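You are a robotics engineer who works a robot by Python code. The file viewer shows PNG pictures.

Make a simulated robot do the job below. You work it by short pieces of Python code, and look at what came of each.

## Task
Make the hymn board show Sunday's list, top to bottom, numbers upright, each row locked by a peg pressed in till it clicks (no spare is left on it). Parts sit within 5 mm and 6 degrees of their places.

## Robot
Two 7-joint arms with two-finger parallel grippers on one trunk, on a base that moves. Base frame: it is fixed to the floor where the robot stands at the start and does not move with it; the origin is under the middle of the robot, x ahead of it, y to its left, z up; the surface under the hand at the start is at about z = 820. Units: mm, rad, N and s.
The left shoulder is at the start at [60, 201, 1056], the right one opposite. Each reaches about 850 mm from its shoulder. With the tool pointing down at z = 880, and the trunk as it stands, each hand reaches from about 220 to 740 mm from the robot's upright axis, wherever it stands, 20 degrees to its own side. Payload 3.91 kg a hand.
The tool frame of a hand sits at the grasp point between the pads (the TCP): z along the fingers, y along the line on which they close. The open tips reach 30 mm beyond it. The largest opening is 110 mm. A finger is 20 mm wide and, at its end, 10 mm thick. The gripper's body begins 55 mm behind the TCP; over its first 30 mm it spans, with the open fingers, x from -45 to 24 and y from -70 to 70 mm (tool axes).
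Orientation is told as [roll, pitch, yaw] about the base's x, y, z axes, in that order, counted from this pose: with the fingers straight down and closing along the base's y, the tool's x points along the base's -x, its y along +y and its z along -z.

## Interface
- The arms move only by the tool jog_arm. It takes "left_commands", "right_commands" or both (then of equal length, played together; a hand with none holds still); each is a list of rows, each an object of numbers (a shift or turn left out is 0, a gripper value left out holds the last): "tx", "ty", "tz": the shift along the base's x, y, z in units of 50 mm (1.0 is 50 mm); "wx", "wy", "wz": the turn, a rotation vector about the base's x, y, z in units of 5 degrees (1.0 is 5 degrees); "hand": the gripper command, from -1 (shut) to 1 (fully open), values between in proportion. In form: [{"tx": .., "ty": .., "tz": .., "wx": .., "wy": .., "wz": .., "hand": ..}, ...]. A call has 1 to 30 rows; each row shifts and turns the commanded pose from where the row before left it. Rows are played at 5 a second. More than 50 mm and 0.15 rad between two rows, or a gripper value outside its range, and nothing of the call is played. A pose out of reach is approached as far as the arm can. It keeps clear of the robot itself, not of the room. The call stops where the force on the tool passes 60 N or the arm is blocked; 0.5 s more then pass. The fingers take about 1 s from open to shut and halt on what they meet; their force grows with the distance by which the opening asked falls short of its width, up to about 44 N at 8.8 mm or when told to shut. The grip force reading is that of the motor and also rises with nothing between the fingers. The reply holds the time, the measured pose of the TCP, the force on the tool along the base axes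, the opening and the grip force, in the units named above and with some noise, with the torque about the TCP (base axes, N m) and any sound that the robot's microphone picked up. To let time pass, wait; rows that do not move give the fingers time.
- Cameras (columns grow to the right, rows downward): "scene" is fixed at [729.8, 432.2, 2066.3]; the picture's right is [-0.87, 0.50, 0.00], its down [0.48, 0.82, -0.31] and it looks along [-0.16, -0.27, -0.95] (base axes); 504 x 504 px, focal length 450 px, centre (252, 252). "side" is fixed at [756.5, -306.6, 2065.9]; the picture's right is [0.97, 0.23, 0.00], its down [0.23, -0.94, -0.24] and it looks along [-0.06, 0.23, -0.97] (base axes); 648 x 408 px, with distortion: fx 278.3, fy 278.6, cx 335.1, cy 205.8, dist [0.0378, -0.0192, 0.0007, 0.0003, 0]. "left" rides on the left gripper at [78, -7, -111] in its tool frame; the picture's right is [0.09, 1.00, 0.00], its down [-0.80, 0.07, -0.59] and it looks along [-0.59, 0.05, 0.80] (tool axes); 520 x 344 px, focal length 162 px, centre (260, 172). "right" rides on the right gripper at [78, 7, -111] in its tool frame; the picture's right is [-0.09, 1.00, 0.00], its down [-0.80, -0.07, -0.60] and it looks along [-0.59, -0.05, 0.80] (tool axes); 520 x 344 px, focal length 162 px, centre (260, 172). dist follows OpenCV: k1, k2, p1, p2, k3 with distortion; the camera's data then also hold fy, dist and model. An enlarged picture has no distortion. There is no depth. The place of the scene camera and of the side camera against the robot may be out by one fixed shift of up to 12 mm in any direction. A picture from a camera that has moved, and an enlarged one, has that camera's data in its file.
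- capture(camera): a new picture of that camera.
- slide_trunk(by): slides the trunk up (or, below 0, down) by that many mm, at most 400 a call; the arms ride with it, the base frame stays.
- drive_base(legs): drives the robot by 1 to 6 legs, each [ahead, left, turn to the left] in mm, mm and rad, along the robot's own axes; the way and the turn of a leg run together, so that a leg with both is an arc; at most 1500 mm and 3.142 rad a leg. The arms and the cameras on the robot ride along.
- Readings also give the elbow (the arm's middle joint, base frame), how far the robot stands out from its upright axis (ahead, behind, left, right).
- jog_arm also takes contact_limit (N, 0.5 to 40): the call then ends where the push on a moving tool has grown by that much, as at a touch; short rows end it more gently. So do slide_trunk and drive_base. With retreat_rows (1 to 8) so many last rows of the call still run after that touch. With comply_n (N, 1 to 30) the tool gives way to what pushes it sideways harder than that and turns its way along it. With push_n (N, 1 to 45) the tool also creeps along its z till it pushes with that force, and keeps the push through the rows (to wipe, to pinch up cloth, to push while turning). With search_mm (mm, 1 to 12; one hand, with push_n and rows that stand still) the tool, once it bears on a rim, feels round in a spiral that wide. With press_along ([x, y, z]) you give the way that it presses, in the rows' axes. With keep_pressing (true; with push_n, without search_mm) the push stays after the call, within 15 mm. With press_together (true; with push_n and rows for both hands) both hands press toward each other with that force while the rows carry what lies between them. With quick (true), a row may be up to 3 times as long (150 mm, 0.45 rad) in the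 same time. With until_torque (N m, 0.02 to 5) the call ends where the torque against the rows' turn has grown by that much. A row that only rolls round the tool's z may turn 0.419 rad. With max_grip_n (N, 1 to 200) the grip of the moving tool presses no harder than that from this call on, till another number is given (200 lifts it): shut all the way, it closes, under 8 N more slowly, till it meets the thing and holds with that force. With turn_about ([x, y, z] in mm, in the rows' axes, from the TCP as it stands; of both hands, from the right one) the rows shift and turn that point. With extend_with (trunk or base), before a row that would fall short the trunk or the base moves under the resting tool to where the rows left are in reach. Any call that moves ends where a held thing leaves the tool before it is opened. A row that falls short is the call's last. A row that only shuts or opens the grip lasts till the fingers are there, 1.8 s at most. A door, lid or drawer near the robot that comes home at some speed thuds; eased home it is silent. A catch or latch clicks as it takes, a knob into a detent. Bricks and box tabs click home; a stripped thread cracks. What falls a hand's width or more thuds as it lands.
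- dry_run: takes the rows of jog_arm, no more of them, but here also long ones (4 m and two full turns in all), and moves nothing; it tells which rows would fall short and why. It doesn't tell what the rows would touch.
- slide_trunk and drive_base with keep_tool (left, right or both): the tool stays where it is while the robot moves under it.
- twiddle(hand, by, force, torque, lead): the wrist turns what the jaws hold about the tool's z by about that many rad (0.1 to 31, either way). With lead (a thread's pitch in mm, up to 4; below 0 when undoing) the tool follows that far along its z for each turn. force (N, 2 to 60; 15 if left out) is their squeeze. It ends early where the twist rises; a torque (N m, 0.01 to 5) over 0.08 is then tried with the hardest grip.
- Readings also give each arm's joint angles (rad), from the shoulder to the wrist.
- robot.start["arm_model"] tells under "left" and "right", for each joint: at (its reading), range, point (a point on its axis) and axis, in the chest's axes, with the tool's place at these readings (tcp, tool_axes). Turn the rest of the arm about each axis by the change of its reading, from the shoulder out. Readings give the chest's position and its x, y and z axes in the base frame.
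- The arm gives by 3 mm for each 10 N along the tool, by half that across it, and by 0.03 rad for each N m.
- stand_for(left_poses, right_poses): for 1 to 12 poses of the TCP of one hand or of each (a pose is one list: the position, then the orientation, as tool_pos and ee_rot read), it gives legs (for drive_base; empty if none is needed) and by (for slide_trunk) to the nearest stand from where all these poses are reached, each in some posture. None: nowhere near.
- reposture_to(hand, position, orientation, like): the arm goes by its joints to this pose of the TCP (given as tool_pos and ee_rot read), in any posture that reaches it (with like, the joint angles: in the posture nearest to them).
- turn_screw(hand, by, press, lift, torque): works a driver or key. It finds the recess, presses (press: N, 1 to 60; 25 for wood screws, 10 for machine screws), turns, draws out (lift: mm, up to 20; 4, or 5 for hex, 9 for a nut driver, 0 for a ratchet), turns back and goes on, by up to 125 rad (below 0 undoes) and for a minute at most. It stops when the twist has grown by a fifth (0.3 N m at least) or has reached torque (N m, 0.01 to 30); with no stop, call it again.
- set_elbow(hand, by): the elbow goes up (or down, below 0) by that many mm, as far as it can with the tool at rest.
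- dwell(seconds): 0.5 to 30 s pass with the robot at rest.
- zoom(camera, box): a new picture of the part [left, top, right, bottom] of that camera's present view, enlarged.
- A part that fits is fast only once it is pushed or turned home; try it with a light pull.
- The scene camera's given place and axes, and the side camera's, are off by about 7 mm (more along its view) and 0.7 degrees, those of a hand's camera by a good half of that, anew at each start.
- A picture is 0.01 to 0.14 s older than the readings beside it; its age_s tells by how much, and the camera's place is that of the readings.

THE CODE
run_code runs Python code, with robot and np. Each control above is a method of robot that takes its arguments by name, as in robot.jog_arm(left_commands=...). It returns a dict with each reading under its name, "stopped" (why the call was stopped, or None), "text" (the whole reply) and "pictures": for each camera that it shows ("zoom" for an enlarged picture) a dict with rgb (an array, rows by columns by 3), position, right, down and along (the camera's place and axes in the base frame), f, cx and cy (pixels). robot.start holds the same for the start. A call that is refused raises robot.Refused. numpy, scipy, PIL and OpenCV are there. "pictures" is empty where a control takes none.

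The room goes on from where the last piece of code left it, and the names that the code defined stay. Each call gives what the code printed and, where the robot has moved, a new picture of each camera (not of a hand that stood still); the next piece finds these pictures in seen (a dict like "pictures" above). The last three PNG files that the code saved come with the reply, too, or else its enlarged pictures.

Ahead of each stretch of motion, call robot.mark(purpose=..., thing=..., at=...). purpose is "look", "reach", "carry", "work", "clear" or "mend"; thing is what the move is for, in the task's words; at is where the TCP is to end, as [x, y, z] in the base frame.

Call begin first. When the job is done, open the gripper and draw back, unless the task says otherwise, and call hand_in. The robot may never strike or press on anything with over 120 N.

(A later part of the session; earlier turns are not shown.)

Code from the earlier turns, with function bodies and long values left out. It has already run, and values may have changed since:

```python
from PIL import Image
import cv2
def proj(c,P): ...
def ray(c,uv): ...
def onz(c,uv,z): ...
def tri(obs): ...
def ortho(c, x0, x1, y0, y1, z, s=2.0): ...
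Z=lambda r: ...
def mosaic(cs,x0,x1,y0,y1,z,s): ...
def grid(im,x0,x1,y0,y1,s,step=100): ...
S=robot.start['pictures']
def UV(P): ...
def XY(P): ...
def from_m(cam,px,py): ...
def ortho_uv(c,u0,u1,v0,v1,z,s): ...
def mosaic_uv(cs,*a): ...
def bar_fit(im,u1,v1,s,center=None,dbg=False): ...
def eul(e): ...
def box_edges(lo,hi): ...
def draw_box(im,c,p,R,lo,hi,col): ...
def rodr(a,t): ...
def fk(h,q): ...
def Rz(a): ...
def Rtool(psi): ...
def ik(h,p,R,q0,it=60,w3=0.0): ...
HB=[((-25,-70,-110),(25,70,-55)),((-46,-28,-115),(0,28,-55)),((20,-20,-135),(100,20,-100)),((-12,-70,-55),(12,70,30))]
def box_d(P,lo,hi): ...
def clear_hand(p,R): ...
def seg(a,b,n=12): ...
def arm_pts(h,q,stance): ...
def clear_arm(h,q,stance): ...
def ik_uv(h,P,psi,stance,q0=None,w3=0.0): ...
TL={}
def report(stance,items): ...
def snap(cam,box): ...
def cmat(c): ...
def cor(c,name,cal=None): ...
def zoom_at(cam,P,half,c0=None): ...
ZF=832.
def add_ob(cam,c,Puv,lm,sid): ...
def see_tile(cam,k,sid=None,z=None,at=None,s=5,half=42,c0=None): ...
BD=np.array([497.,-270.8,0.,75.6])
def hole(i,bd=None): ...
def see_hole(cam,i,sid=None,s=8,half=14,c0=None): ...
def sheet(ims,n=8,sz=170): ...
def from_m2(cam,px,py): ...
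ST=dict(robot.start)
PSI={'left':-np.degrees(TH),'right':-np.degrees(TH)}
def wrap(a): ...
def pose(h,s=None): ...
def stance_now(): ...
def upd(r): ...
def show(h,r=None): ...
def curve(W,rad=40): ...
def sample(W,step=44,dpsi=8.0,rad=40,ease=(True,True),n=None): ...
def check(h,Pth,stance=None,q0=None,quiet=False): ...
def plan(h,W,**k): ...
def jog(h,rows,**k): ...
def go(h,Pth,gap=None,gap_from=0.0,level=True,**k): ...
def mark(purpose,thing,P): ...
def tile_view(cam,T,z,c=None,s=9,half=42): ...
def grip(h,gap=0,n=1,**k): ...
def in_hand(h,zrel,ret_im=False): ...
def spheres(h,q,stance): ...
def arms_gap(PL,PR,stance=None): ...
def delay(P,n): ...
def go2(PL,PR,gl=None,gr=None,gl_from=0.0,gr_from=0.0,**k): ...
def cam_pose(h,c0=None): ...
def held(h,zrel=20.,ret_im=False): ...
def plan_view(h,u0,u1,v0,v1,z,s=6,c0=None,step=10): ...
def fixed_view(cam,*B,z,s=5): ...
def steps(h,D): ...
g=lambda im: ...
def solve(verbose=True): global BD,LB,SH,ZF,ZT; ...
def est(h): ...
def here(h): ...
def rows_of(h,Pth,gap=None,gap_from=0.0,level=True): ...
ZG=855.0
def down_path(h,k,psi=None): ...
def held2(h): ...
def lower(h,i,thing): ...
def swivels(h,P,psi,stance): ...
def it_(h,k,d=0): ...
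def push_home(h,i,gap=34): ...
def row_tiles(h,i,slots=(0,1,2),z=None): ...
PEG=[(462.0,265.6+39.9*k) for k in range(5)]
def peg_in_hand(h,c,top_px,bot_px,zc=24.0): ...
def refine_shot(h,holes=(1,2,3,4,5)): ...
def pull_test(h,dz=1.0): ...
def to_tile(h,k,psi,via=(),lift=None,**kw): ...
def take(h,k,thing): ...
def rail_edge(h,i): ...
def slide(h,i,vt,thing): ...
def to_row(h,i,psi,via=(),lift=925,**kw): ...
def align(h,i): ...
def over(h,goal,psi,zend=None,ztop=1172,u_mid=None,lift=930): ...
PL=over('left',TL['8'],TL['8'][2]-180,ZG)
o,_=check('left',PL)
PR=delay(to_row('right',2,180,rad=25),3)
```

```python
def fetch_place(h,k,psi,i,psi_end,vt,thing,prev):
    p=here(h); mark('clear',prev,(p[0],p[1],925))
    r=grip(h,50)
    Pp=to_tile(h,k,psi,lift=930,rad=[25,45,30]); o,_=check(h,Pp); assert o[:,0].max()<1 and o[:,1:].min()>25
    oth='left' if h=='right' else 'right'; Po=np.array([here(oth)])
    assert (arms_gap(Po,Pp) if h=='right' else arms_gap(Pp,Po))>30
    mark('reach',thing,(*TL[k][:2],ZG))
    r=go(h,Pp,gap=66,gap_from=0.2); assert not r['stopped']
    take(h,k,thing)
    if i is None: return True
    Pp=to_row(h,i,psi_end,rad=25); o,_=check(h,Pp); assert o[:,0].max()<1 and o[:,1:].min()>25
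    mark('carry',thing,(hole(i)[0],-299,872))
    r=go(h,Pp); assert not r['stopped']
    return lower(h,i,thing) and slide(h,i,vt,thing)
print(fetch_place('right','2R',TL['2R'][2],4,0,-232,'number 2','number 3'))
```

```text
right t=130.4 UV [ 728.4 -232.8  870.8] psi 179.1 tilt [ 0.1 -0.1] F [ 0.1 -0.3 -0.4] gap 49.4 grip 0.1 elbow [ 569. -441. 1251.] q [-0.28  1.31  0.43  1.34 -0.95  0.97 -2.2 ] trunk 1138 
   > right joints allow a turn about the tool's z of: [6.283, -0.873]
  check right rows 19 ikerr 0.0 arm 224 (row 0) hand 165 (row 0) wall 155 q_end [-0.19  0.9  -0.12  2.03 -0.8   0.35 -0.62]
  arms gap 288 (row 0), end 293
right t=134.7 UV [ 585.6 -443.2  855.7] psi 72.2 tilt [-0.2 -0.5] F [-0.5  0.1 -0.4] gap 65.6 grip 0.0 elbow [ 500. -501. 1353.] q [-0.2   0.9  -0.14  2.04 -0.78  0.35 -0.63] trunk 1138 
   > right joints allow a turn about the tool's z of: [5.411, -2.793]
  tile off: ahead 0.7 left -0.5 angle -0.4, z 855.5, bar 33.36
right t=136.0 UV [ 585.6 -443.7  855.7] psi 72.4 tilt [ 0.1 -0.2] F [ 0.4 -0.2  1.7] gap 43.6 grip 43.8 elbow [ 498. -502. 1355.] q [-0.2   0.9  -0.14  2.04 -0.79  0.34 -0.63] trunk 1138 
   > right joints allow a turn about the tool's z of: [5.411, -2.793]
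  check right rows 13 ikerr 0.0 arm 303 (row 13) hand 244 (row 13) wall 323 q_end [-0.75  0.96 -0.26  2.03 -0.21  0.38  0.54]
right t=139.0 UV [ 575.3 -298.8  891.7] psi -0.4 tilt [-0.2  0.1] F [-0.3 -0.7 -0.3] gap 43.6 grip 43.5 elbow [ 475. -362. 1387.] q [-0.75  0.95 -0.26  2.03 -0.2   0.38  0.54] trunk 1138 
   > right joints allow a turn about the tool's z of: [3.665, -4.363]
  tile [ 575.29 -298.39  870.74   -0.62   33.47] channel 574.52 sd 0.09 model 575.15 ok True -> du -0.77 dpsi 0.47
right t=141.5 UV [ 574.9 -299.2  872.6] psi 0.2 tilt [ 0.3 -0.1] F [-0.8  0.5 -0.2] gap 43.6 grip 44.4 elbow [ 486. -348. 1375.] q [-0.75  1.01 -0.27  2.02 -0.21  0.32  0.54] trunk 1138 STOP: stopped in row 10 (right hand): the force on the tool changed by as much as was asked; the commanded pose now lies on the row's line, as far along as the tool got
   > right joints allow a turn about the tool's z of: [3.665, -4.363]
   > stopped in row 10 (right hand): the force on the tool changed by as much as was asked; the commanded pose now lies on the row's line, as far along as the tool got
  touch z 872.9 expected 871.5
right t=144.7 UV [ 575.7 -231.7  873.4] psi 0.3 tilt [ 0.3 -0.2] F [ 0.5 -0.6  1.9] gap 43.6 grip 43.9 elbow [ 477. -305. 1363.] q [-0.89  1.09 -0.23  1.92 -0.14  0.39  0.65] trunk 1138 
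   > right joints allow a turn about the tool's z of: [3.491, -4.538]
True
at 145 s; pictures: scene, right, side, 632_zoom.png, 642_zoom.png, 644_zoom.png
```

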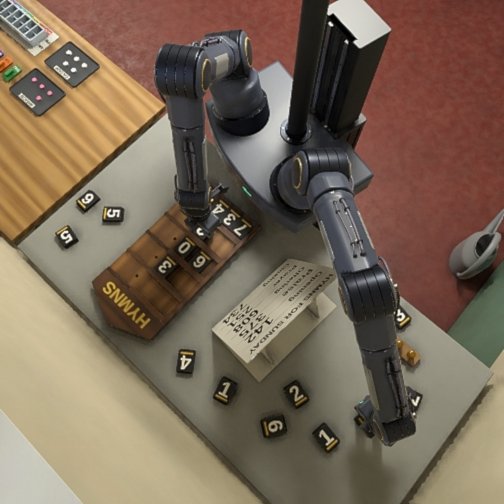

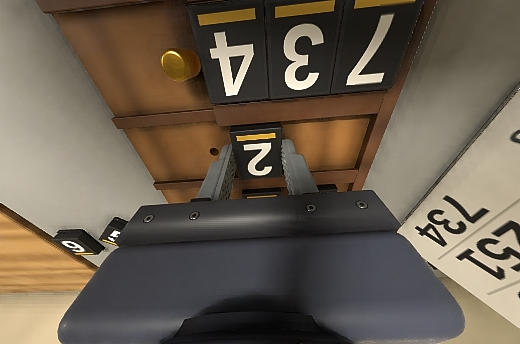

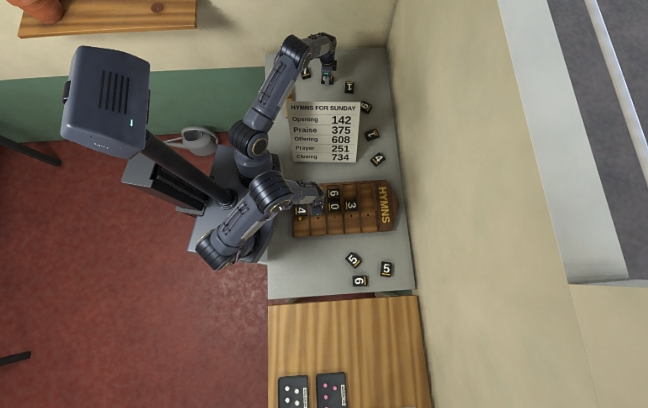

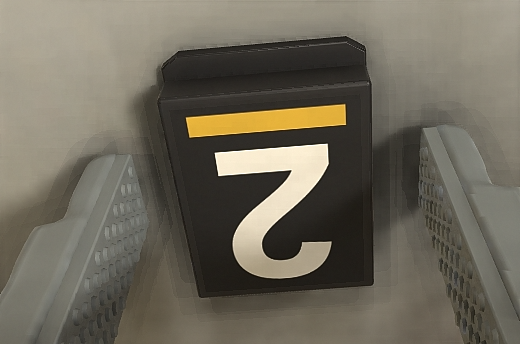

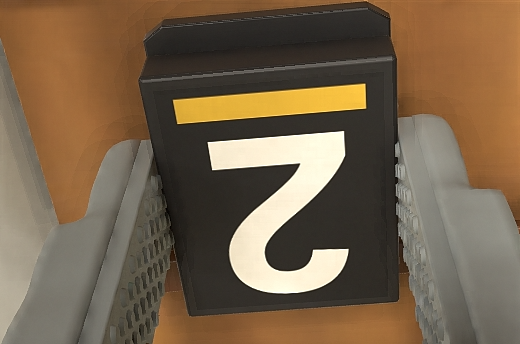

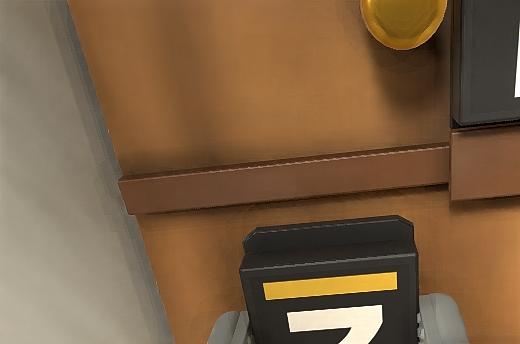

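```python
print(fetch_place('right','5a',TL['5a'][2],4,0,-232,'number 5','number 2'))
```

```text
right t=145.2 UV [ 575.3 -230.3  870.4] psi 0.3 tilt [ 0.2 -0.2] F [ 0.7 -0.3  0. ] gap 49.6 grip 0.1 elbow [ 476. -304. 1364.] q [-0.89  1.09 -0.23  1.92 -0.14  0.39  0.65] trunk 1138 
   > right joints allow a turn about the tool's z of: [3.491, -4.538]
  check right rows 22 ikerr 0.0 arm 232 (row 0) hand 173 (row 0) wall 183 q_end [ 0.1   1.07  0.24  1.5  -0.85  0.79 -1.85]
  arms gap 198 (row 2), end 293
right t=149.9 UV [ 720.8 -476.9  858.3] psi 131.5 tilt [-0.5  0. ] F [-0.8  0.2  0.4] gap 65.7 grip 0.0 elbow [ 519. -572. 1283.] q [ 0.1   1.07  0.24  1.5  -0.83  0.79 -1.86] trunk 1139 
   > right joints allow a turn about the tool's z of: [6.109, -1.222]
  tile off: ahead -0.4 left -0.8 angle -0.0, z 856.8, bar 33.09
right t=151.2 UV [ 721.8 -474.7  857.8] psi 131.5 tilt [-0.3  0.1] F [0.1 0.7 2.2] gap 43.6 grip 43.7 elbow [ 517. -572. 1281.] q [ 0.1   1.06  0.24  1.5  -0.83  0.79 -1.86] trunk 1139 
   > right joints allow a turn about the tool's z of: [6.109, -1.222]
  check right rows 20 ikerr 0.0 arm 303 (row 20) hand 244 (row 20) wall 182 q_end [-0.76  0.96 -0.26  2.02 -0.2   0.38  0.53]
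right t=155.7 UV [ 575.  -300.7  889.6] psi -0.0 tilt [-0.1  0.2] F [ 0.9 -0.1  0.3] gap 43.6 grip 43.9 elbow [ 476. -358. 1386.] q [-0.76  0.96 -0.27  2.03 -0.19  0.37  0.52] trunk 1138 
   > right joints allow a turn about the tool's z of: [3.665, -4.363]
  tile [ 575.06 -299.89  868.04   -0.12   33.53] channel 574.39 sd 0.15 model 575.15 ok True -> du -0.67 dpsi -0.02
right t=158.1 UV [ 573.3 -301.1  873.2] psi -0.0 tilt [-0.1  0.2] F [ 0.6 -0.5  0.3] gap 43.6 grip 44.4 elbow [ 486. -357. 1375.] q [-0.75  1.01 -0.27  2.02 -0.19  0.32  0.52] trunk 1138 STOP: stopped in row 10 (right hand): the force on the tool changed by as much as was asked; the commanded pose now lies on the row's line, as far along as the tool got
   > right joints allow a turn about the tool's z of: [3.665, -4.363]
   > stopped in row 10 (right hand): the force on the tool changed by as much as was asked; the commanded pose now lies on the row's line, as far along as the tool got
  touch z 873.2 expected 873.2
right t=161.4 UV [ 574.8 -232.   873.3] psi 0.1 tilt [-0.   0.1] F [-0.7 -0.1 -0.4] gap 43.6 grip 44.3 elbow [ 476. -309. 1364.] q [-0.89  1.08 -0.23  1.92 -0.12  0.39  0.63] trunk 1138 
   > right joints allow a turn about the tool's z of: [3.316, -4.538]
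True
at 161 s; pictures: scene, side, 663_zoom.png, 673_zoom.png, 675_zoom.png
```

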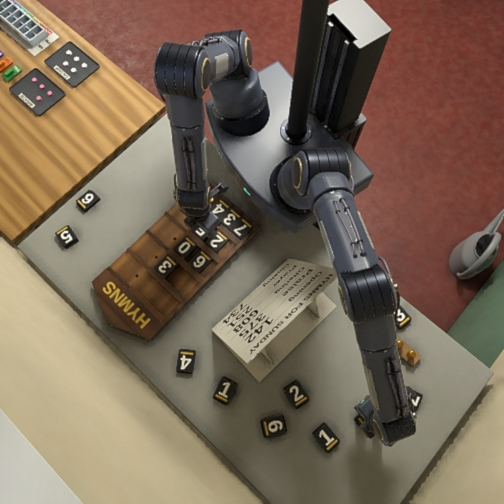

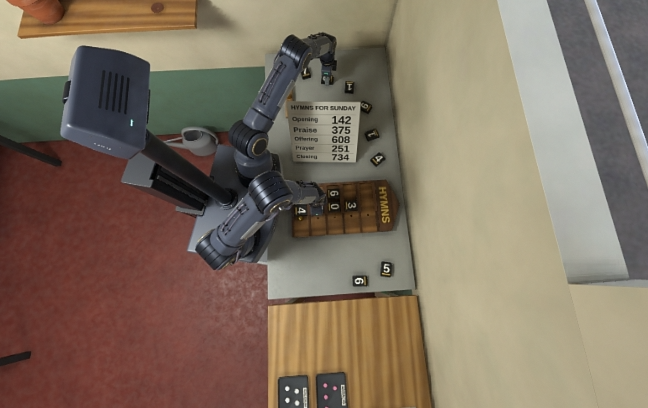

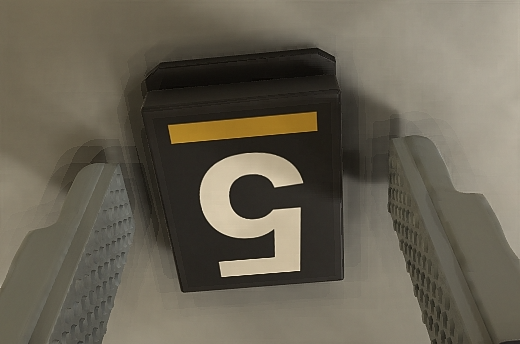

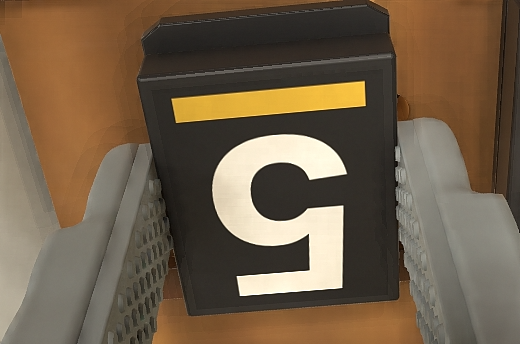

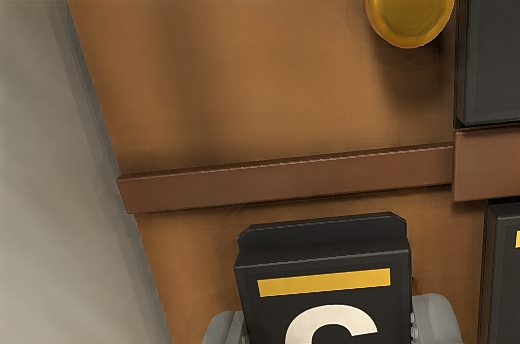

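```python
mark('clear','number 5',(575,-232,925))
r=grip('right',50)
PR=to_tile('right','5b',TL['5b'][2],lift=930,rad=[25,45,30])
hu,hv=hole(3)
PL=over('left',(hu-1.5,hv-22),-180,891)
for h,Pp in (('left',PL),('right',PR)):
    o,_=check(h,Pp); assert o[:,0].max()<1 and o[:,1:].min()>25
assert arms_gap(PL,PR)>30
print(robot.dry_run(right_commands=rows_of('right',PR))['text'])
mark('carry','number 8',(hu,hv-22,872))
r=go2(PL,PR,gr=66,gr_from=0.2); assert not r['stopped']
take('right','5b','number 5')
if lower('left',3,'number 8'): print(slide('left',3,-260,'number 8'))
```

```text
right t=162.2 UV [ 574.5 -232.9  872.9] psi -0.0 tilt [0.1 0.1] F [0.7 0.6 0.1] gap 49.7 grip 0.1 elbow [ 476. -306. 1368.] q [-0.89  1.08 -0.23  1.92 -0.12  0.39  0.63] trunk 1138 
   > right joints allow a turn about the tool's z of: [3.316, -4.538]
  check left rows 27 ikerr 0.0 arm 67 (row 0) hand 45 (row 10) wall 231 q_end [-0.22  1.02  0.28  1.79 -0.92  0.74 -1.7 ]
  check right rows 16 ikerr 0.0 arm 235 (row 0) hand 176 (row 0) wall 52 q_end [ 0.02  1.42  0.13  0.62 -0.52  1.16 -1.39]
  arms gap 131 (row 24), end 133
every row is in reach
left t=168.6 UV [ 651.1 -300.1  890.6] psi -180.2 tilt [-0.  -0.1] F [-0.7 -0.1  0.1] gap 43.6 grip 44.2 elbow [ 622.  -91. 1332.] q [-0.22  1.01  0.28  1.8  -0.92  0.73 -1.69] trunk 1138 
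right t=168.6 UV [ 858.5 -524.   854.7] psi 78.6 tilt [-0.1  0.1] F [-0.6  0.6  0.1] gap 65.8 grip 0.1 elbow [ 571. -520. 1187.] q [ 0.01  1.41  0.11  0.64 -0.51  1.15 -1.38] trunk 1138 
   > left joints allow a turn about the tool's z of: [1.396, -6.283]
   > right joints allow a turn about the tool's z of: [4.712, -1.745]
  tile off: ahead 0.1 left 0.4 angle 0.0, z 854.5, bar 33.39
right t=169.9 UV [ 858.5 -524.   855.1] psi 78.6 tilt [-0.2  0.2] F [ 0.5 -0.1 -0.2] gap 43.9 grip 44.1 elbow [ 571. -520. 1187.] q [ 0.01  1.41  0.11  0.64 -0.51  1.15 -1.39] trunk 1138 
   > right joints allow a turn about the tool's z of: [4.712, -1.745]
  tile [ 652.02 -298.87  871.84   -0.08   33.24] channel 652.49 sd 0.20 model 651.08 ok True -> du 0.47 dpsi -0.06
left t=172.5 UV [ 650.3 -298.6  870.3] psi -180.2 tilt [-0.  -0.1] F [-0.2  0.2 -0.3] gap 43.6 grip 44.2 elbow [ 627.  -96. 1319.] q [-0.22  1.05  0.25  1.79 -0.95  0.69 -1.67] trunk 1138 STOP: stopped in row 10 (left hand): the force on the tool changed by as much as was asked; the commanded pose now lies on the row's line, as far along as the tool got
   > left joints allow a turn about the tool's z of: [1.396, -6.283]
   > stopped in row 10 (left hand): the force on the tool changed by as much as was asked; the commanded pose now lies on the row's line, as far along as the tool got
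  touch z 870.2 expected 870.4
left t=174.8 UV [ 650.8 -259.3  870.1] psi -180.2 tilt [ 0.1 -0.1] F [ 0.2 -0.5  1.9] gap 43.6 grip 43.9 elbow [ 623.  -78. 1327.] q [-0.16  0.99  0.22  1.89 -0.99  0.63 -1.69] trunk 1138 
   > left joints allow a turn about the tool's z of: [1.396, -6.283]
True
at 175 s; pictures: scene, right, left, side, 696_zoom.png, 702_zoom.png, 704_zoom.png
```

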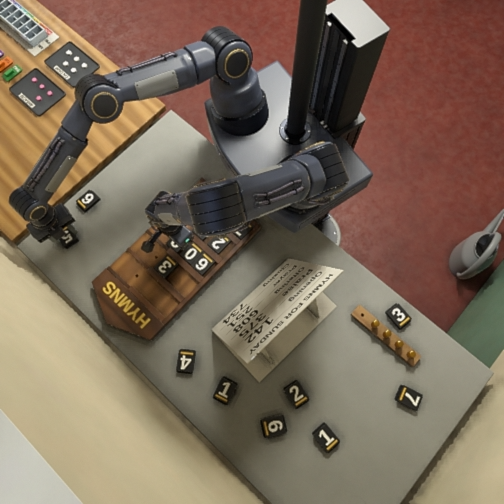

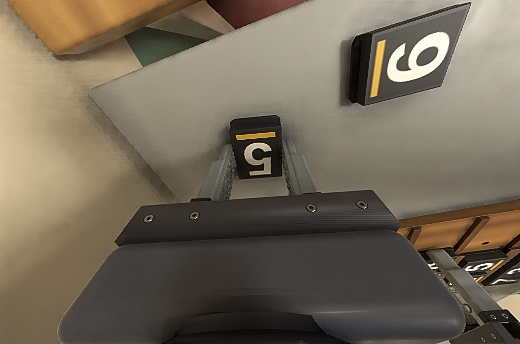

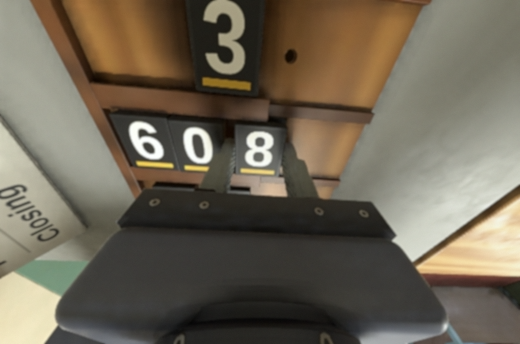

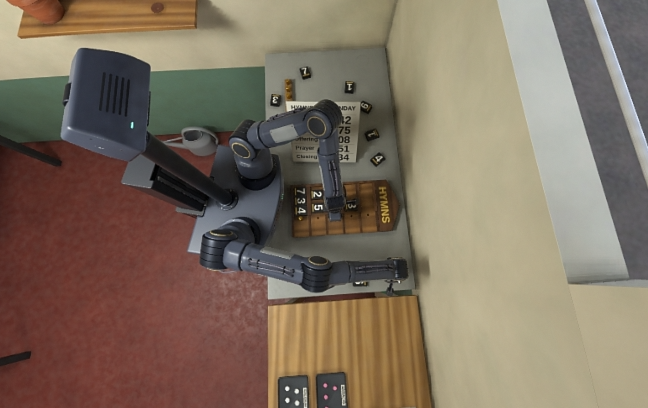

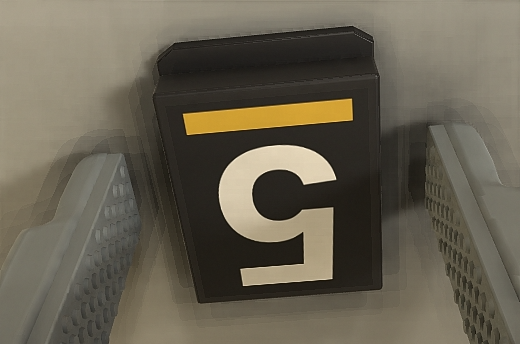

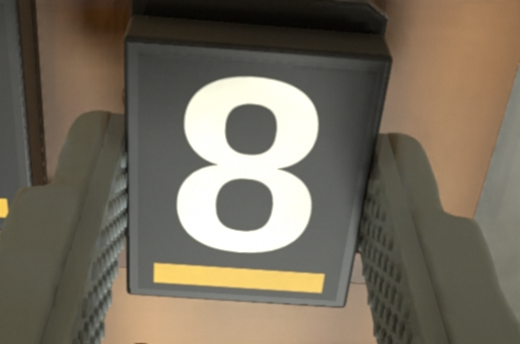

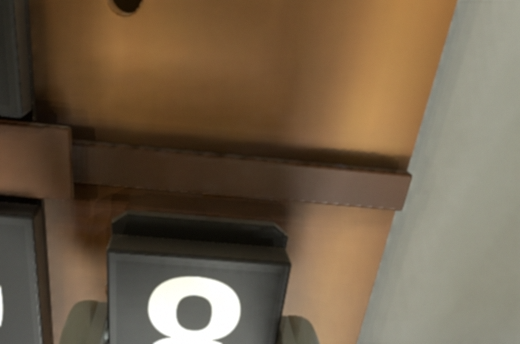

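```python
def push_home(h,i,gap=36):
    p=here(h); uc=hole(i)[0]
    r=grip(h,49.5)
    vs=p[1]-22.3-10-gap/2-6; vh=hole(i)[1]+12.9-10-gap/2
    mark('work','row %d'%i,(uc,vh,p[2]+1))
    Pp=plan(h,[(p[0],p[1],p[2]+24,p[3]),(uc,vs,p[2]+24,p[3]),(uc,vs,872.5,p[3])],step=14,rad=9)
    r=go(h,Pp,gap=gap,gap_from=0.3,level=False)
    if r['stopped']: return False
    L_=vh-here(h)[1]; n=int(np.ceil((L_-3)/5))
    r=go(h,steps(h,[(0,(L_-3)/n,0,0)]*n+[(0,1.6,0,0)]+[(0,0.8,0,0)]*8),level=False,contact_limit=4)
    print('  pushed to %.1f, expected %.1f'%(here(h)[1],vh))
    return bool(r['stopped'])
def row_pic(h,i):
    u=hole(i)[0]; Image.fromarray(plan_view(h,u-50,u+50,-370,-110,ZF+14.5,5)).save('row.png')
print(push_home('left',3)); row_pic('left',3)
PL=over('left',PEG[1],-60,873)
o,_=check('left',PL); print(o[:,1].round(),o[:,2].round())
PL2=over('left',PEG[1],-60,873,u_mid=(560,500))
o,_=check('left',PL2); print(o[:,1].round(),o[:,2].round())
print(robot.dry_run(left_commands=rows_of('left',PL))['text'])
```

```text
left t=175.5 UV [ 650.1 -259.6  870.5] psi -180.2 tilt [ 0.1 -0.1] F [-0.  -0.1  0.7] gap 49.6 grip 0.0 elbow [ 628.  -74. 1326.] q [-0.17  0.99  0.22  1.89 -0.99  0.63 -1.69] trunk 1138 
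   > left joints allow a turn about the tool's z of: [1.396, -6.283]
left t=177.6 UV [ 650.6 -316.7  874.5] psi -180.2 tilt [ 0.1 -0.1] F [-0.1 -0.5  0.2] gap 35.5 grip 0.1 elbow [ 627. -111. 1313.] q [-0.25  1.08  0.26  1.74 -0.93  0.72 -1.68] trunk 1138 
   > left joints allow a turn about the tool's z of: [1.396, -6.283]
left t=180.9 UV [ 649.7 -291.1  872.5] psi -180.1 tilt [-0.2 -0.5] F [-0.2 -2.7  0.5] gap 35.7 grip 0.0 elbow [ 626.  -92. 1322.] q [-0.21  1.03  0.25  1.82 -0.96  0.67 -1.68] trunk 1138 STOP: stopped in row 14 (left hand): the force on the tool changed by as much as was asked; the commanded pose now lies on the row's line, as far along as the tool got
   > left joints allow a turn about the tool's z of: [1.396, -6.283]
   > stopped in row 14 (left hand): the force on the tool changed by as much as was asked; the commanded pose now lies on the row's line, as far along as the tool got
  pushed to -291.3, expected -293.0
True
  check left rows 25 ikerr 0.0 arm 95 (row 25) hand 42 (row 16) wall 234 q_end [ 1.01  0.54 -0.62  1.98  0.7   0.44 -2.9 ]
[169. 169. 170. 169. 169. 170. 171. 171. 171. 171. 171. 171. 170. 160. 153. 151. 144. 128. 109.  95.  95. 105. 108.  98.  96.  95.] [228. 230. 232. 214. 197. 181. 165. 147. 113.  91.  86.  85.  62.  49.  48.  45.  42.  59.  76.  75.  85.  97. 116. 118. 116. 116.]
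  check left rows 25 ikerr 0.0 arm 95 (row 19) hand 43 (row 16) wall 234 q_end [ 1.04  0.53 -0.57  1.98  0.65  0.42 -2.86]
[169. 169. 169. 169. 169. 170. 170. 171. 171. 171. 171. 171. 170. 160. 153. 151. 144. 128. 108.  95.  95. 105. 108.  99.  96.  95.] [228. 230. 232. 214. 197. 181. 165. 149. 115.  93.  88.  84.  61.  49.  48.  44.  43.  60.  75.  73.  84.  96. 116. 118. 116. 116.]
every row is in reach
at 181 s; pictures: scene, left, side, row.png
```

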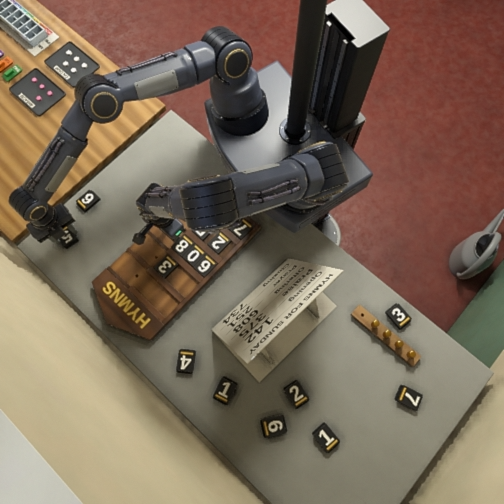

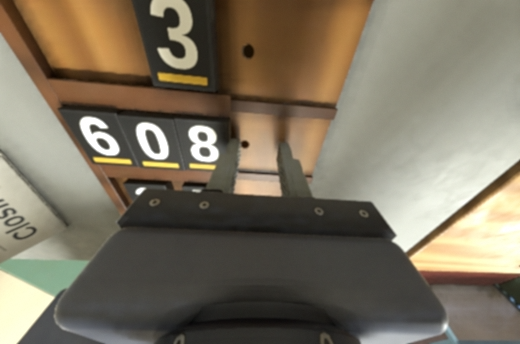

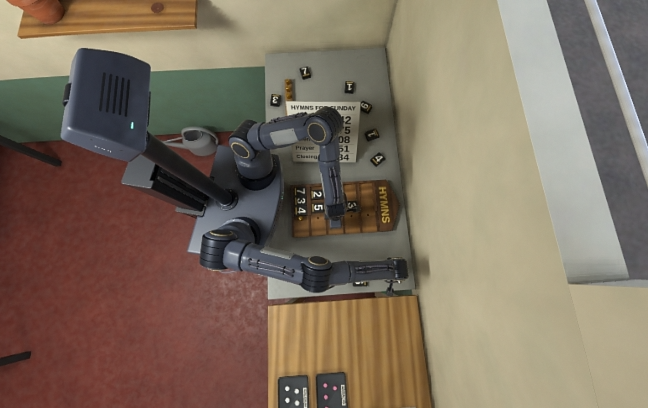

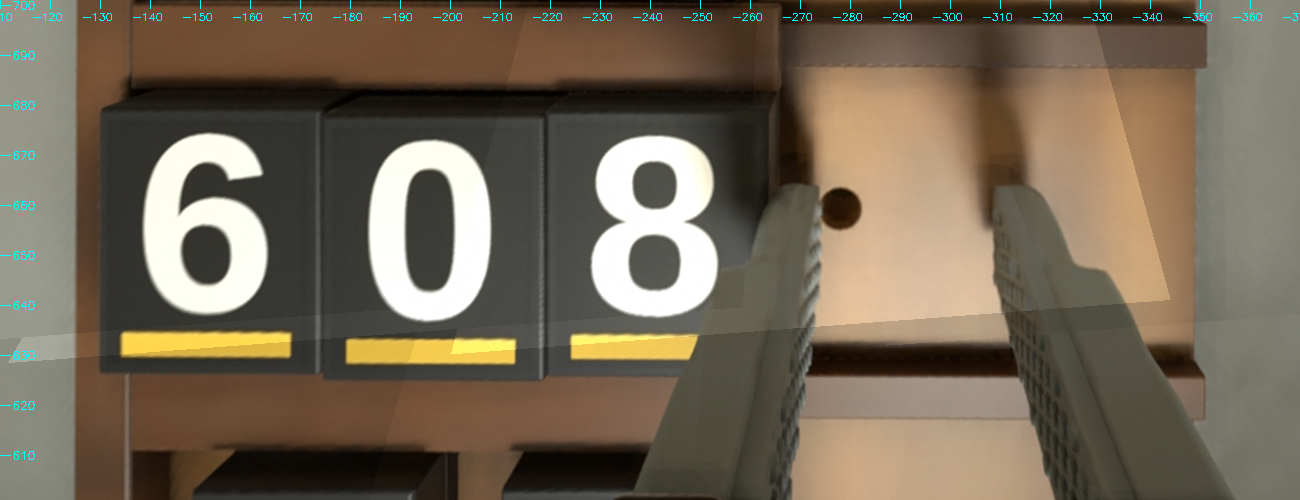

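```python
def over(h,goal,psi,zend,ztop=1172,u_mid=None,lift=930,back=0.,gentle=True):
    p=here(h); u,v=goal[:2]; a0=p[3]
    vs=(20,min(235,v-10)) if v>p[1] else (min(235,p[1]-10),20)
    um=[max(p[0]+(u-p[0])*(x-p[1])/(v-p[1]),575 if x<100 else 0) for x in vs] if u_mid is None else u_mid
    W=np.array([p[:3],(p[0],p[1]-back,lift),(um[0],vs[0],ztop),(um[1],vs[1],ztop),(u,v,950),(u,v,zend)],float)
    s=np.r_[0,np.cumsum(np.linalg.norm(np.diff(W[1:5],axis=0),axis=1))]; ps=np.r_[a0,a0+(psi-a0)*s/s[-1],psi]
    Pp=sample(np.c_[W,ps],rad=[30,90,90,40])
    return np.vstack([Pp[:-1],[(Pp[-2]+2*Pp[-1])/3],Pp[-1:]]) if gentle else Pp
def safe(h,Pp,m=25):
    o,_=check(h,Pp); assert o[:,0].max()<1 and o[:,1:].min()>m
    Po=np.array([here('left' if h=='right' else 'right')])
    assert (arms_gap(Po,Pp) if h=='right' else arms_gap(Pp,Po))>25
def peg_pic(k):
    u,v=PEG[k]; im=plan_view('left',u-22,u+22,v-22,v+22,859.5,12,step=5)
    cv2.circle(im,(22*12,22*12),int(8.6*12),(0,255,0),1); return im
PL=over('left',PEG[1],-50,905,back=7,gentle=False); safe('left',PL)
mark('reach','peg',(*PEG[1],873))
r=go('left',PL,gap=36,gap_from=0.2)
print(cam_pose('left')[:2]); Image.fromarray(peg_pic(1)).save('t1.png')
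```

```text
check left rows 24 ikerr 0.0 arm 95 (row 20) hand 41 (row 16) wall 234 q_end [ 0.95  0.45 -0.68  1.99  0.56  0.5  -2.61]
  arms gap 138 (row 2), end 293
left t=186.9 UV [462.5 306.  905. ] psi -50.1 tilt [-0.3 -0.3] F [-0.  -0.7  0.9] gap 36.0 grip 0.1 elbow [ 481.  163. 1385.] q [ 0.96  0.44 -0.65  2.    0.53  0.49 -2.58] trunk 1138 
   > left joints allow a turn about the tool's z of: [1.571, -6.109]
(array([462.695, 306.11 , 905.667]), np.float64(-50.01796914556317))
at 187 s; pictures: scene, left, side, t1.png
```

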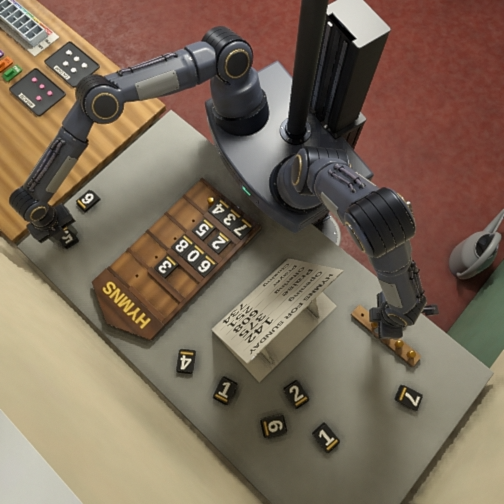

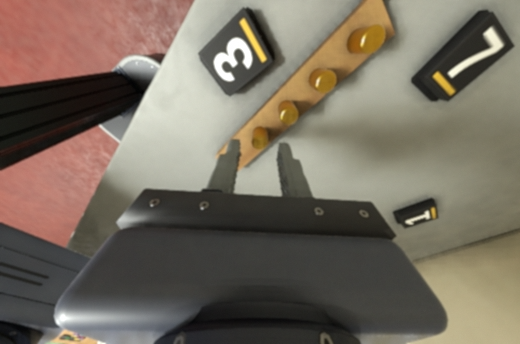

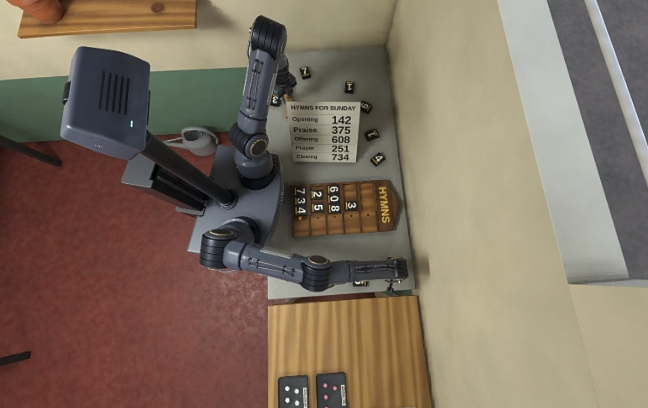

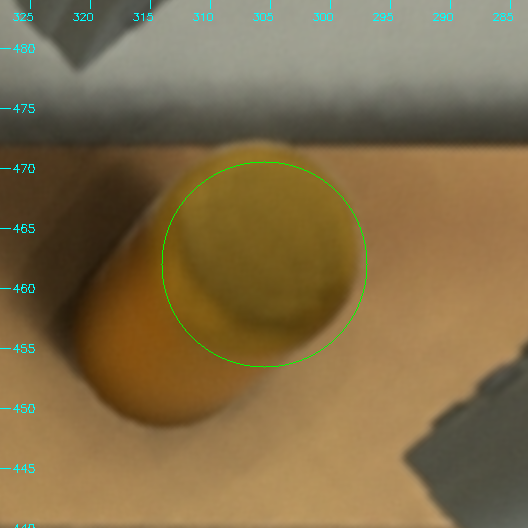

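```python
def take_peg(du,dv):
    p=here('left')
    r=go('left',plan('left',[(p[0]+du,p[1]+dv,890,p[3]),(p[0]+du,p[1]+dv,873,p[3])],step=14,rad=6)); assert not r['stopped']
    z1=here('left')[2]
    r=grip('left'); assert 14<ST['left_finger_gap']<19
    return (z1+here('left')[2])/2
def carry_peg(i):
    hu,hv=hole(i); mark('carry','peg',(hu,hv,873))
    p=here('left')
    Pp=over('left',(hu,hv),-90,903,lift=945,gentle=False,ztop=1180)
    # draw it out gently first
    Pp=np.vstack([Pp[:1],[Pp[0]+[0,0,4,0]],[Pp[0]+[0,0,12,0]],Pp[1:]]); assert Pp[3,2]>Pp[2,2]
    safe('left',Pp); r=go('left',Pp); assert not r['stopped']
PZ=take_peg(0.8,0.0); print(PZ)
carry_peg(3)
a1=snap('left',[215,100,305,175])
Image.fromarray(cv2.resize(g(a1['rgb']),None,fx=2,fy=2,interpolation=cv2.INTER_CUBIC)).save('t1.png')
```

```text
left t=188.1 UV [464.1 306.4 874.9] psi -50.1 tilt [-0.1  0.1] F [-0.5  0.5 -0.3] gap 36.0 grip 0.1 elbow [ 483.  181. 1362.] q [ 1.05  0.52 -0.55  1.98  0.61  0.41 -2.66] trunk 1138 
   > left joints allow a turn about the tool's z of: [1.745, -6.109]
left t=188.9 UV [464.3 306.4 875.1] psi -50.1 tilt [-0.1  0.1] F [-0.6  0.6  0. ] gap 16.6 grip 43.9 elbow [ 492.  184. 1365.] q [ 1.05  0.52 -0.55  1.98  0.61  0.41 -2.65] trunk 1138 
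   > left joints allow a turn about the tool's z of: [1.745, -6.109]
874.4404224296067
  check left rows 26 ikerr 0.0 arm 94 (row 6) hand 41 (row 10) wall 263 q_end [-0.21  0.94  0.24  1.85 -0.87  0.7  -0.19]
  arms gap 151 (row 25), end 152
left t=195.3 UV [ 652.  -277.7  902.3] psi -90.0 tilt [-0.1  0.1] F [ 0.2 -0.3 -1.1] gap 16.6 grip 43.8 elbow [ 617.  -75. 1339.] q [-0.19  0.94  0.28  1.86 -0.91  0.73 -0.16] trunk 1138 
   > left joints allow a turn about the tool's z of: [2.967, -4.712]
at 195 s; pictures: scene, left, side, t1.png
```

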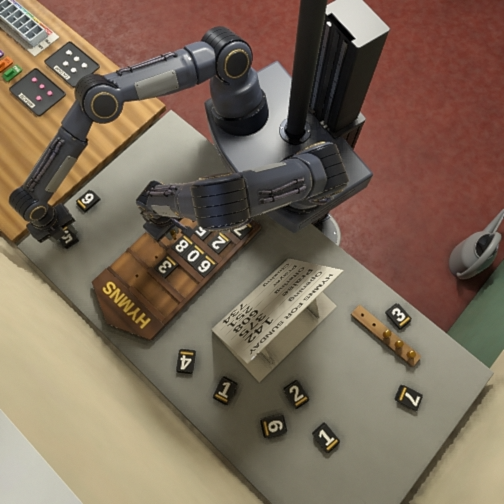

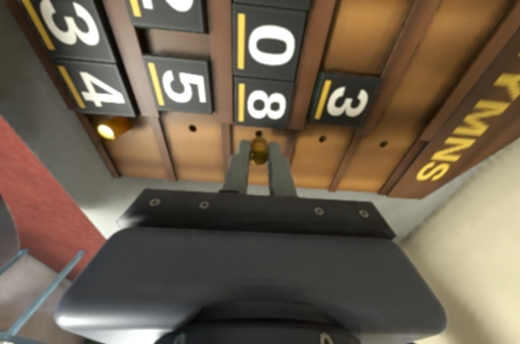

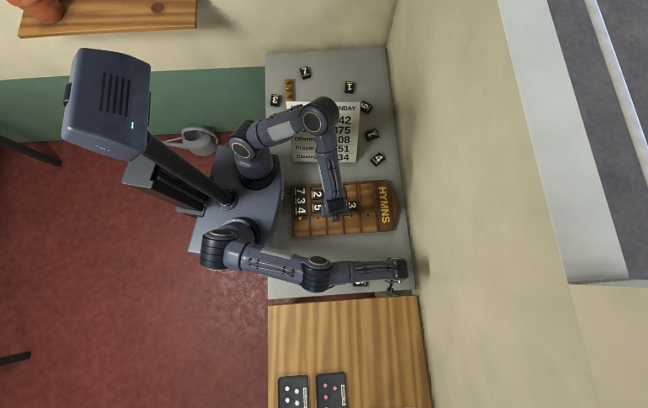

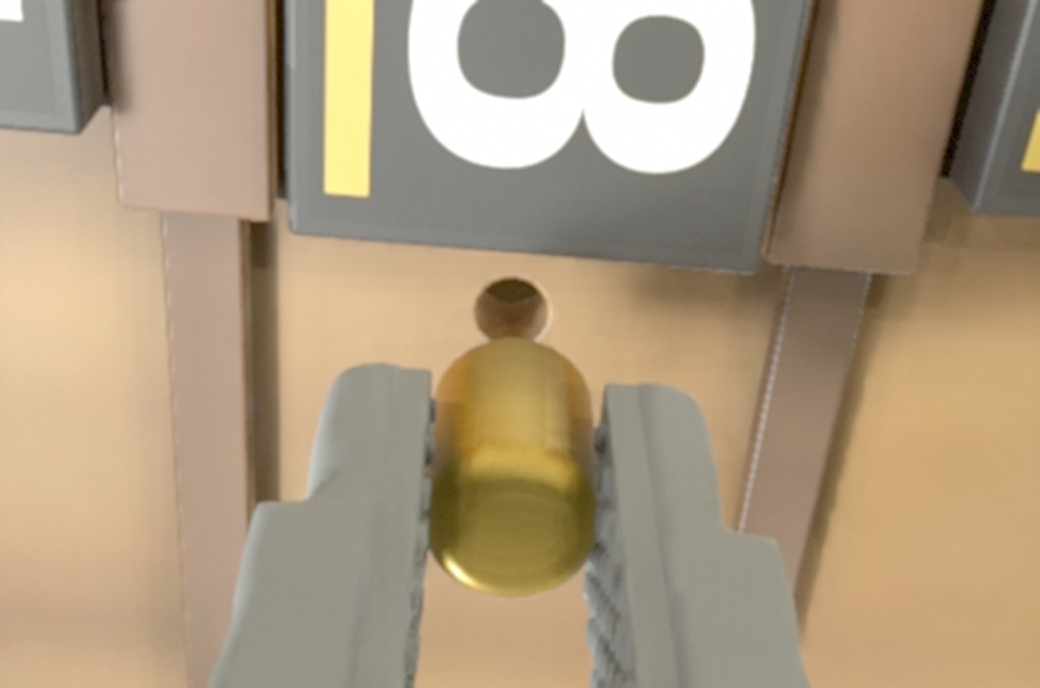

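```python
def insert_peg(i,off,holes):
    hu,hv=hole(i); zs=PZ-0.3
    mark('work','peg',(hu,hv,zs))
    p,psi,R=refine_shot('left',holes); tip=p+R@np.r_[off,46]; d=np.array([hu,hv])-tip[:2]; print('  pin off',(-d).round(2)); assert np.abs(d).max()<5
    H=p[2]-(zs+13.5)
    r=go('left',steps('left',[(d[0]*.7,d[1]*.7,-H*.4,0),(d[0]*.3,d[1]*.3,-H*.4,0),(0,0,-H*.2,0)]),level=False); assert not r['stopped']
    p,psi,R=refine_shot('left',holes); tip=p+R@np.r_[off,46]; d=np.array([hu,hv])-tip[:2]; print('  pin off',(-d).round(2),'z %.1f'%p[2]); assert np.abs(d).max()<3
    r=go('left',steps('left',[(d[0],d[1],-1,0)]+[(0,0,-2,0)]*4+[(0,0,-1.2,0)]*11),level=False,contact_limit=14)
    z=here('left')[2]; print('  z %.1f seat %.1f heard %s'%(z,zs,r.get('heard')))
    return r.get('heard'),z-zs
off,xs=peg_in_hand('left',a1,(256.5,168.5),(256.5,298.5),zc=PZ-849.5); print(off,xs); off=off-[0.3,0]
hd,dz=insert_peg(3,off,(1,2,4))
if hd and abs(dz)<1.5: pull_test('left')
```

```text
[1.906 0.068] [np.float64(2.7122677831915567), np.float64(1.1001279718773542)]
  3 holes, shift [-0.22 -1.46  0.74]
  pin off [0.34 1.09]
left t=196.3 UV [ 649.7 -278.8  888. ] psi -90.0 tilt [-0.1  0.1] F [-0.5 -0.  -0.6] gap 16.6 grip 44.2 elbow [ 621.  -80. 1334.] q [-0.2   0.98  0.25  1.85 -0.93  0.69 -0.14] trunk 1138 
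   > left joints allow a turn about the tool's z of: [2.967, -4.712]
  3 holes, shift [-0.06 -0.11  0.11]
  pin off [-1.67 -0.22] z 887.4
left t=199.7 UV [ 651.6 -278.5  874.8] psi -90.0 tilt [-0.2  0.1] F [-0.8 -0.6 -0.4] gap 16.6 grip 44.1 elbow [ 627.  -87. 1328.] q [-0.2   1.01  0.23  1.84 -0.95  0.66 -0.13] trunk 1138 STOP: stopped in row 14 (left hand): the force on the tool changed by as much as was asked; the commanded pose now lies on the row's line, as far along as the tool got
   > left joints allow a turn about the tool's z of: [2.967, -4.712]
   > heard: snap
   > stopped in row 14 (left hand): the force on the tool changed by as much as was asked; the commanded pose now lies on the row's line, as far along as the tool got
  z 874.2 seat 874.1 heard snap
left t=200.5 UV [ 651.7 -278.5  874.8] psi -90.0 tilt [-0.3  0.2] F [-2.3  0.2 -4.3] gap 16.6 grip 44.1 elbow [ 627.  -87. 1328.] q [-0.2   1.01  0.23  1.84 -0.95  0.67 -0.13] trunk 1138 
   > left joints allow a turn about the tool's z of: [2.967, -4.712]
  pull: mean force [-2.1  0.1 -3.9] rose -0.1 None
at 201 s; pictures: scene, left, side, 766_zoom.png, 767_zoom.png, 768_zoom.png
```

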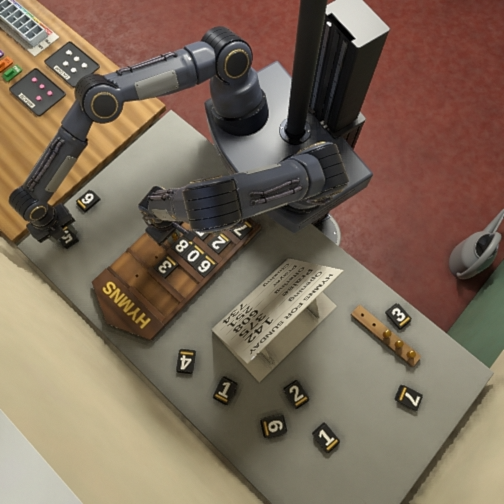

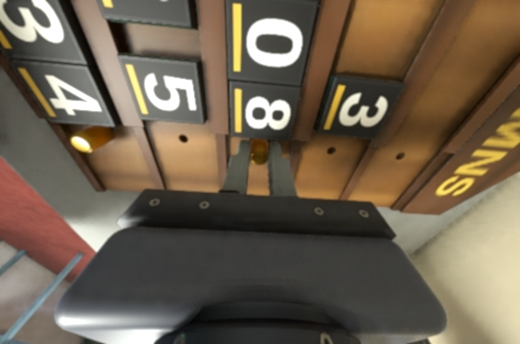

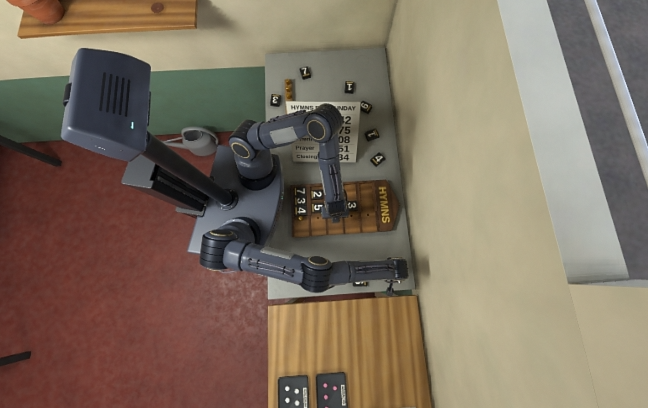

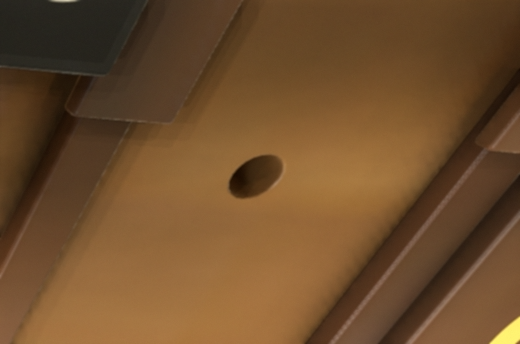

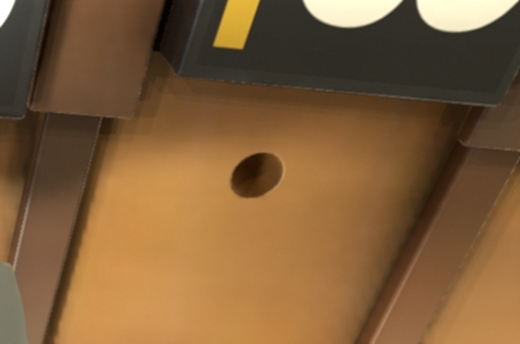

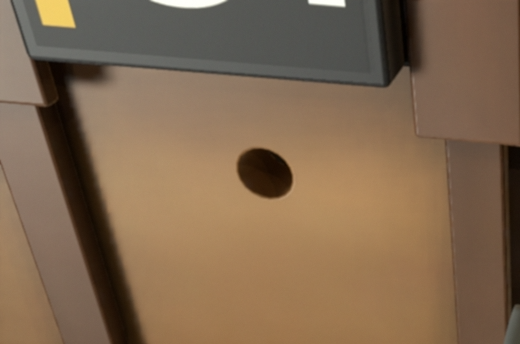

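```python
mark('clear','peg',(*hole(3),930))
r=grip('left',27)
print('table left edge',UV(onz(cor(S['scene'],'scene'),(492,372),821)),UV(onz(cor(S['side'],'side'),(266,52),821)),UV(onz(cor(S['side'],'side'),(386,45),821)))
PL=over('left',TL['7a'],TL['7a'][2]-180,ZG,lift=940); safe('left',PL)
print('hand reaches V',max((w[:3]+box_edges(*b)[0]@Rtool(w[3]).T)[:,1].max() for w in PL for b in HB).round())
print(robot.dry_run(left_commands=rows_of('left',PL))['text'])
```

```text
left t=201.7 UV [ 651.7 -278.6  874.7] psi -90.0 tilt [-0.3  0.1] F [0.1 0.2 0.6] gap 27.5 grip 0.0 elbow [ 627.  -87. 1328.] q [-0.2   1.01  0.23  1.84 -0.95  0.67 -0.13] trunk 1138 
   > left joints allow a turn about the tool's z of: [2.967, -4.712]
table left edge [347.369 618.2   821.   ] [351.115 632.809 821.   ] [987.776 635.994 821.   ]
  check left rows 28 ikerr 0.0 arm 74 (row 28) hand 45 (row 15) wall 262 q_end [ 1.28  0.89 -0.35  1.05  0.3   0.9  -2.68]
  arms gap 153 (row 2), end 293
hand reaches V 593.0
every row is in reach
at 202 s; pictures: scene, left, side
```

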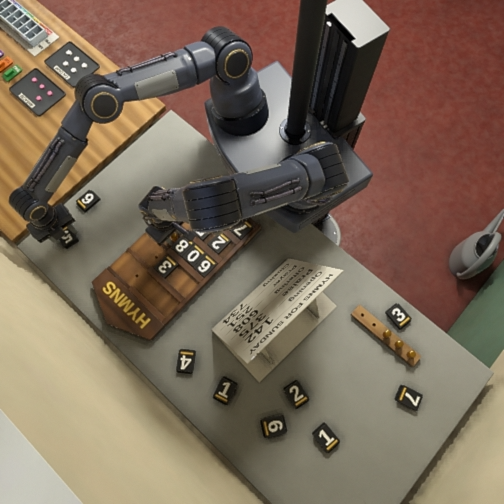

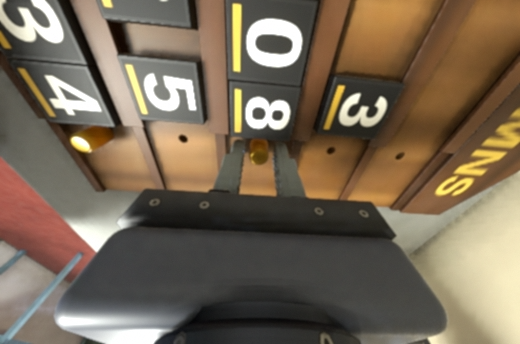

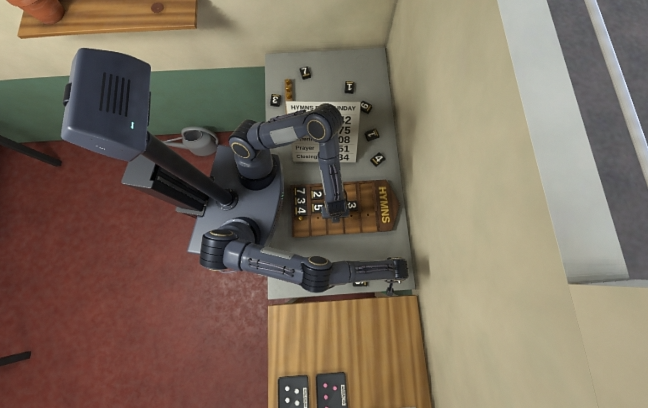

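```python
mark('reach','number 7',(*TL['7a'][:2],ZG))
r=go('left',PL,gap=66,gap_from=0.2); assert not r['stopped']
take('left','7a','number 7')
def carry_over(i,psi,thing,**k):
    hu,hv=hole(i); T=held2('left'); p=cam_pose('left')[0]; a=np.radians(PSI['left']); ahead=(T[:2]-p[:2])@[np.cos(a),np.sin(a)]
    Pp=over('left',(hu-ahead*np.cos(np.radians(psi)),hv-22),psi,891,gentle=False,**k); safe('left',Pp)
    mark('carry',thing,(hu,hv-22,872))
    r=go('left',Pp); assert not r['stopped']
carry_over(2,-180,'number 7')
if lower('left',2,'number 7'): print(slide('left',2,-232,'number 7'))
```

```text
left t=208.4 UV [552.  490.2 856.6] psi -75.6 tilt [0.2 0. ] F [ 0.1  0.8 -0.3] gap 66.4 grip 0.2 elbow [ 497.  251. 1260.] q [ 1.28  0.87 -0.35  1.07  0.29  0.89 -2.68] trunk 1139 
   > left joints allow a turn about the tool's z of: [0.873, -5.934]
  tile off: ahead 0.1 left -0.2 angle -0.0, z 856.8, bar 33.87
left t=209.8 UV [552.1 489.8 856.5] psi -75.8 tilt [0.2 0.3] F [-0.4  0.7  0. ] gap 43.7 grip 43.8 elbow [ 496.  253. 1260.] q [ 1.27  0.87 -0.35  1.08  0.29  0.88 -2.68] trunk 1139 
   > left joints allow a turn about the tool's z of: [0.873, -5.934]
  check left rows 27 ikerr 0.0 arm 75 (row 0) hand 44 (row 11) wall 158 q_end [-0.14  1.08  0.29  1.55 -0.84  0.84 -1.94]
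  arms gap 117 (row 27), end 117
left t=216.0 UV [ 724.7 -300.6  890. ] psi -179.6 tilt [-0.3 -0.1] F [ 0.6 -0.1 -0.1] gap 43.7 grip 43.6 elbow [ 637.  -85. 1306.] q [-0.15  1.06  0.27  1.56 -0.81  0.83 -1.95] trunk 1138 
   > left joints allow a turn about the tool's z of: [1.222, -6.283]
  tile [ 725.81 -301.99  869.1     0.26   33.3 ] channel 727.56 sd 0.09 model 727.01 ok True -> du 1.75 dpsi -0.40
left t=218.6 UV [ 726.1 -299.7  872.5] psi -180.0 tilt [-0.1  0.2] F [-0.7 -0.5  0. ] gap 43.7 grip 43.9 elbow [ 642.  -92. 1294.] q [-0.15  1.1   0.25  1.54 -0.83  0.81 -1.94] trunk 1138 STOP: stopped in row 10 (left hand): the force on the tool changed by as much as was asked; the commanded pose now lies on the row's line, as far along as the tool got
   > left joints allow a turn about the tool's z of: [1.222, -6.283]
   > stopped in row 10 (left hand): the force on the tool changed by as much as was asked; the commanded pose now lies on the row's line, as far along as the tool got
  touch z 872.3 expected 872.4
left t=221.8 UV [ 725.9 -229.8  872.1] psi -180.0 tilt [-0.   0.1] F [0.7 0.2 0.2] gap 43.7 grip 44.1 elbow [ 639.  -41. 1316.] q [-0.03  1.    0.22  1.7  -0.87  0.72 -2.  ] trunk 1138 
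   > left joints allow a turn about the tool's z of: [1.222, -6.283]
True
at 222 s; pictures: scene, left, side, 792_zoom.png, 799_zoom.png, 801_zoom.png
```

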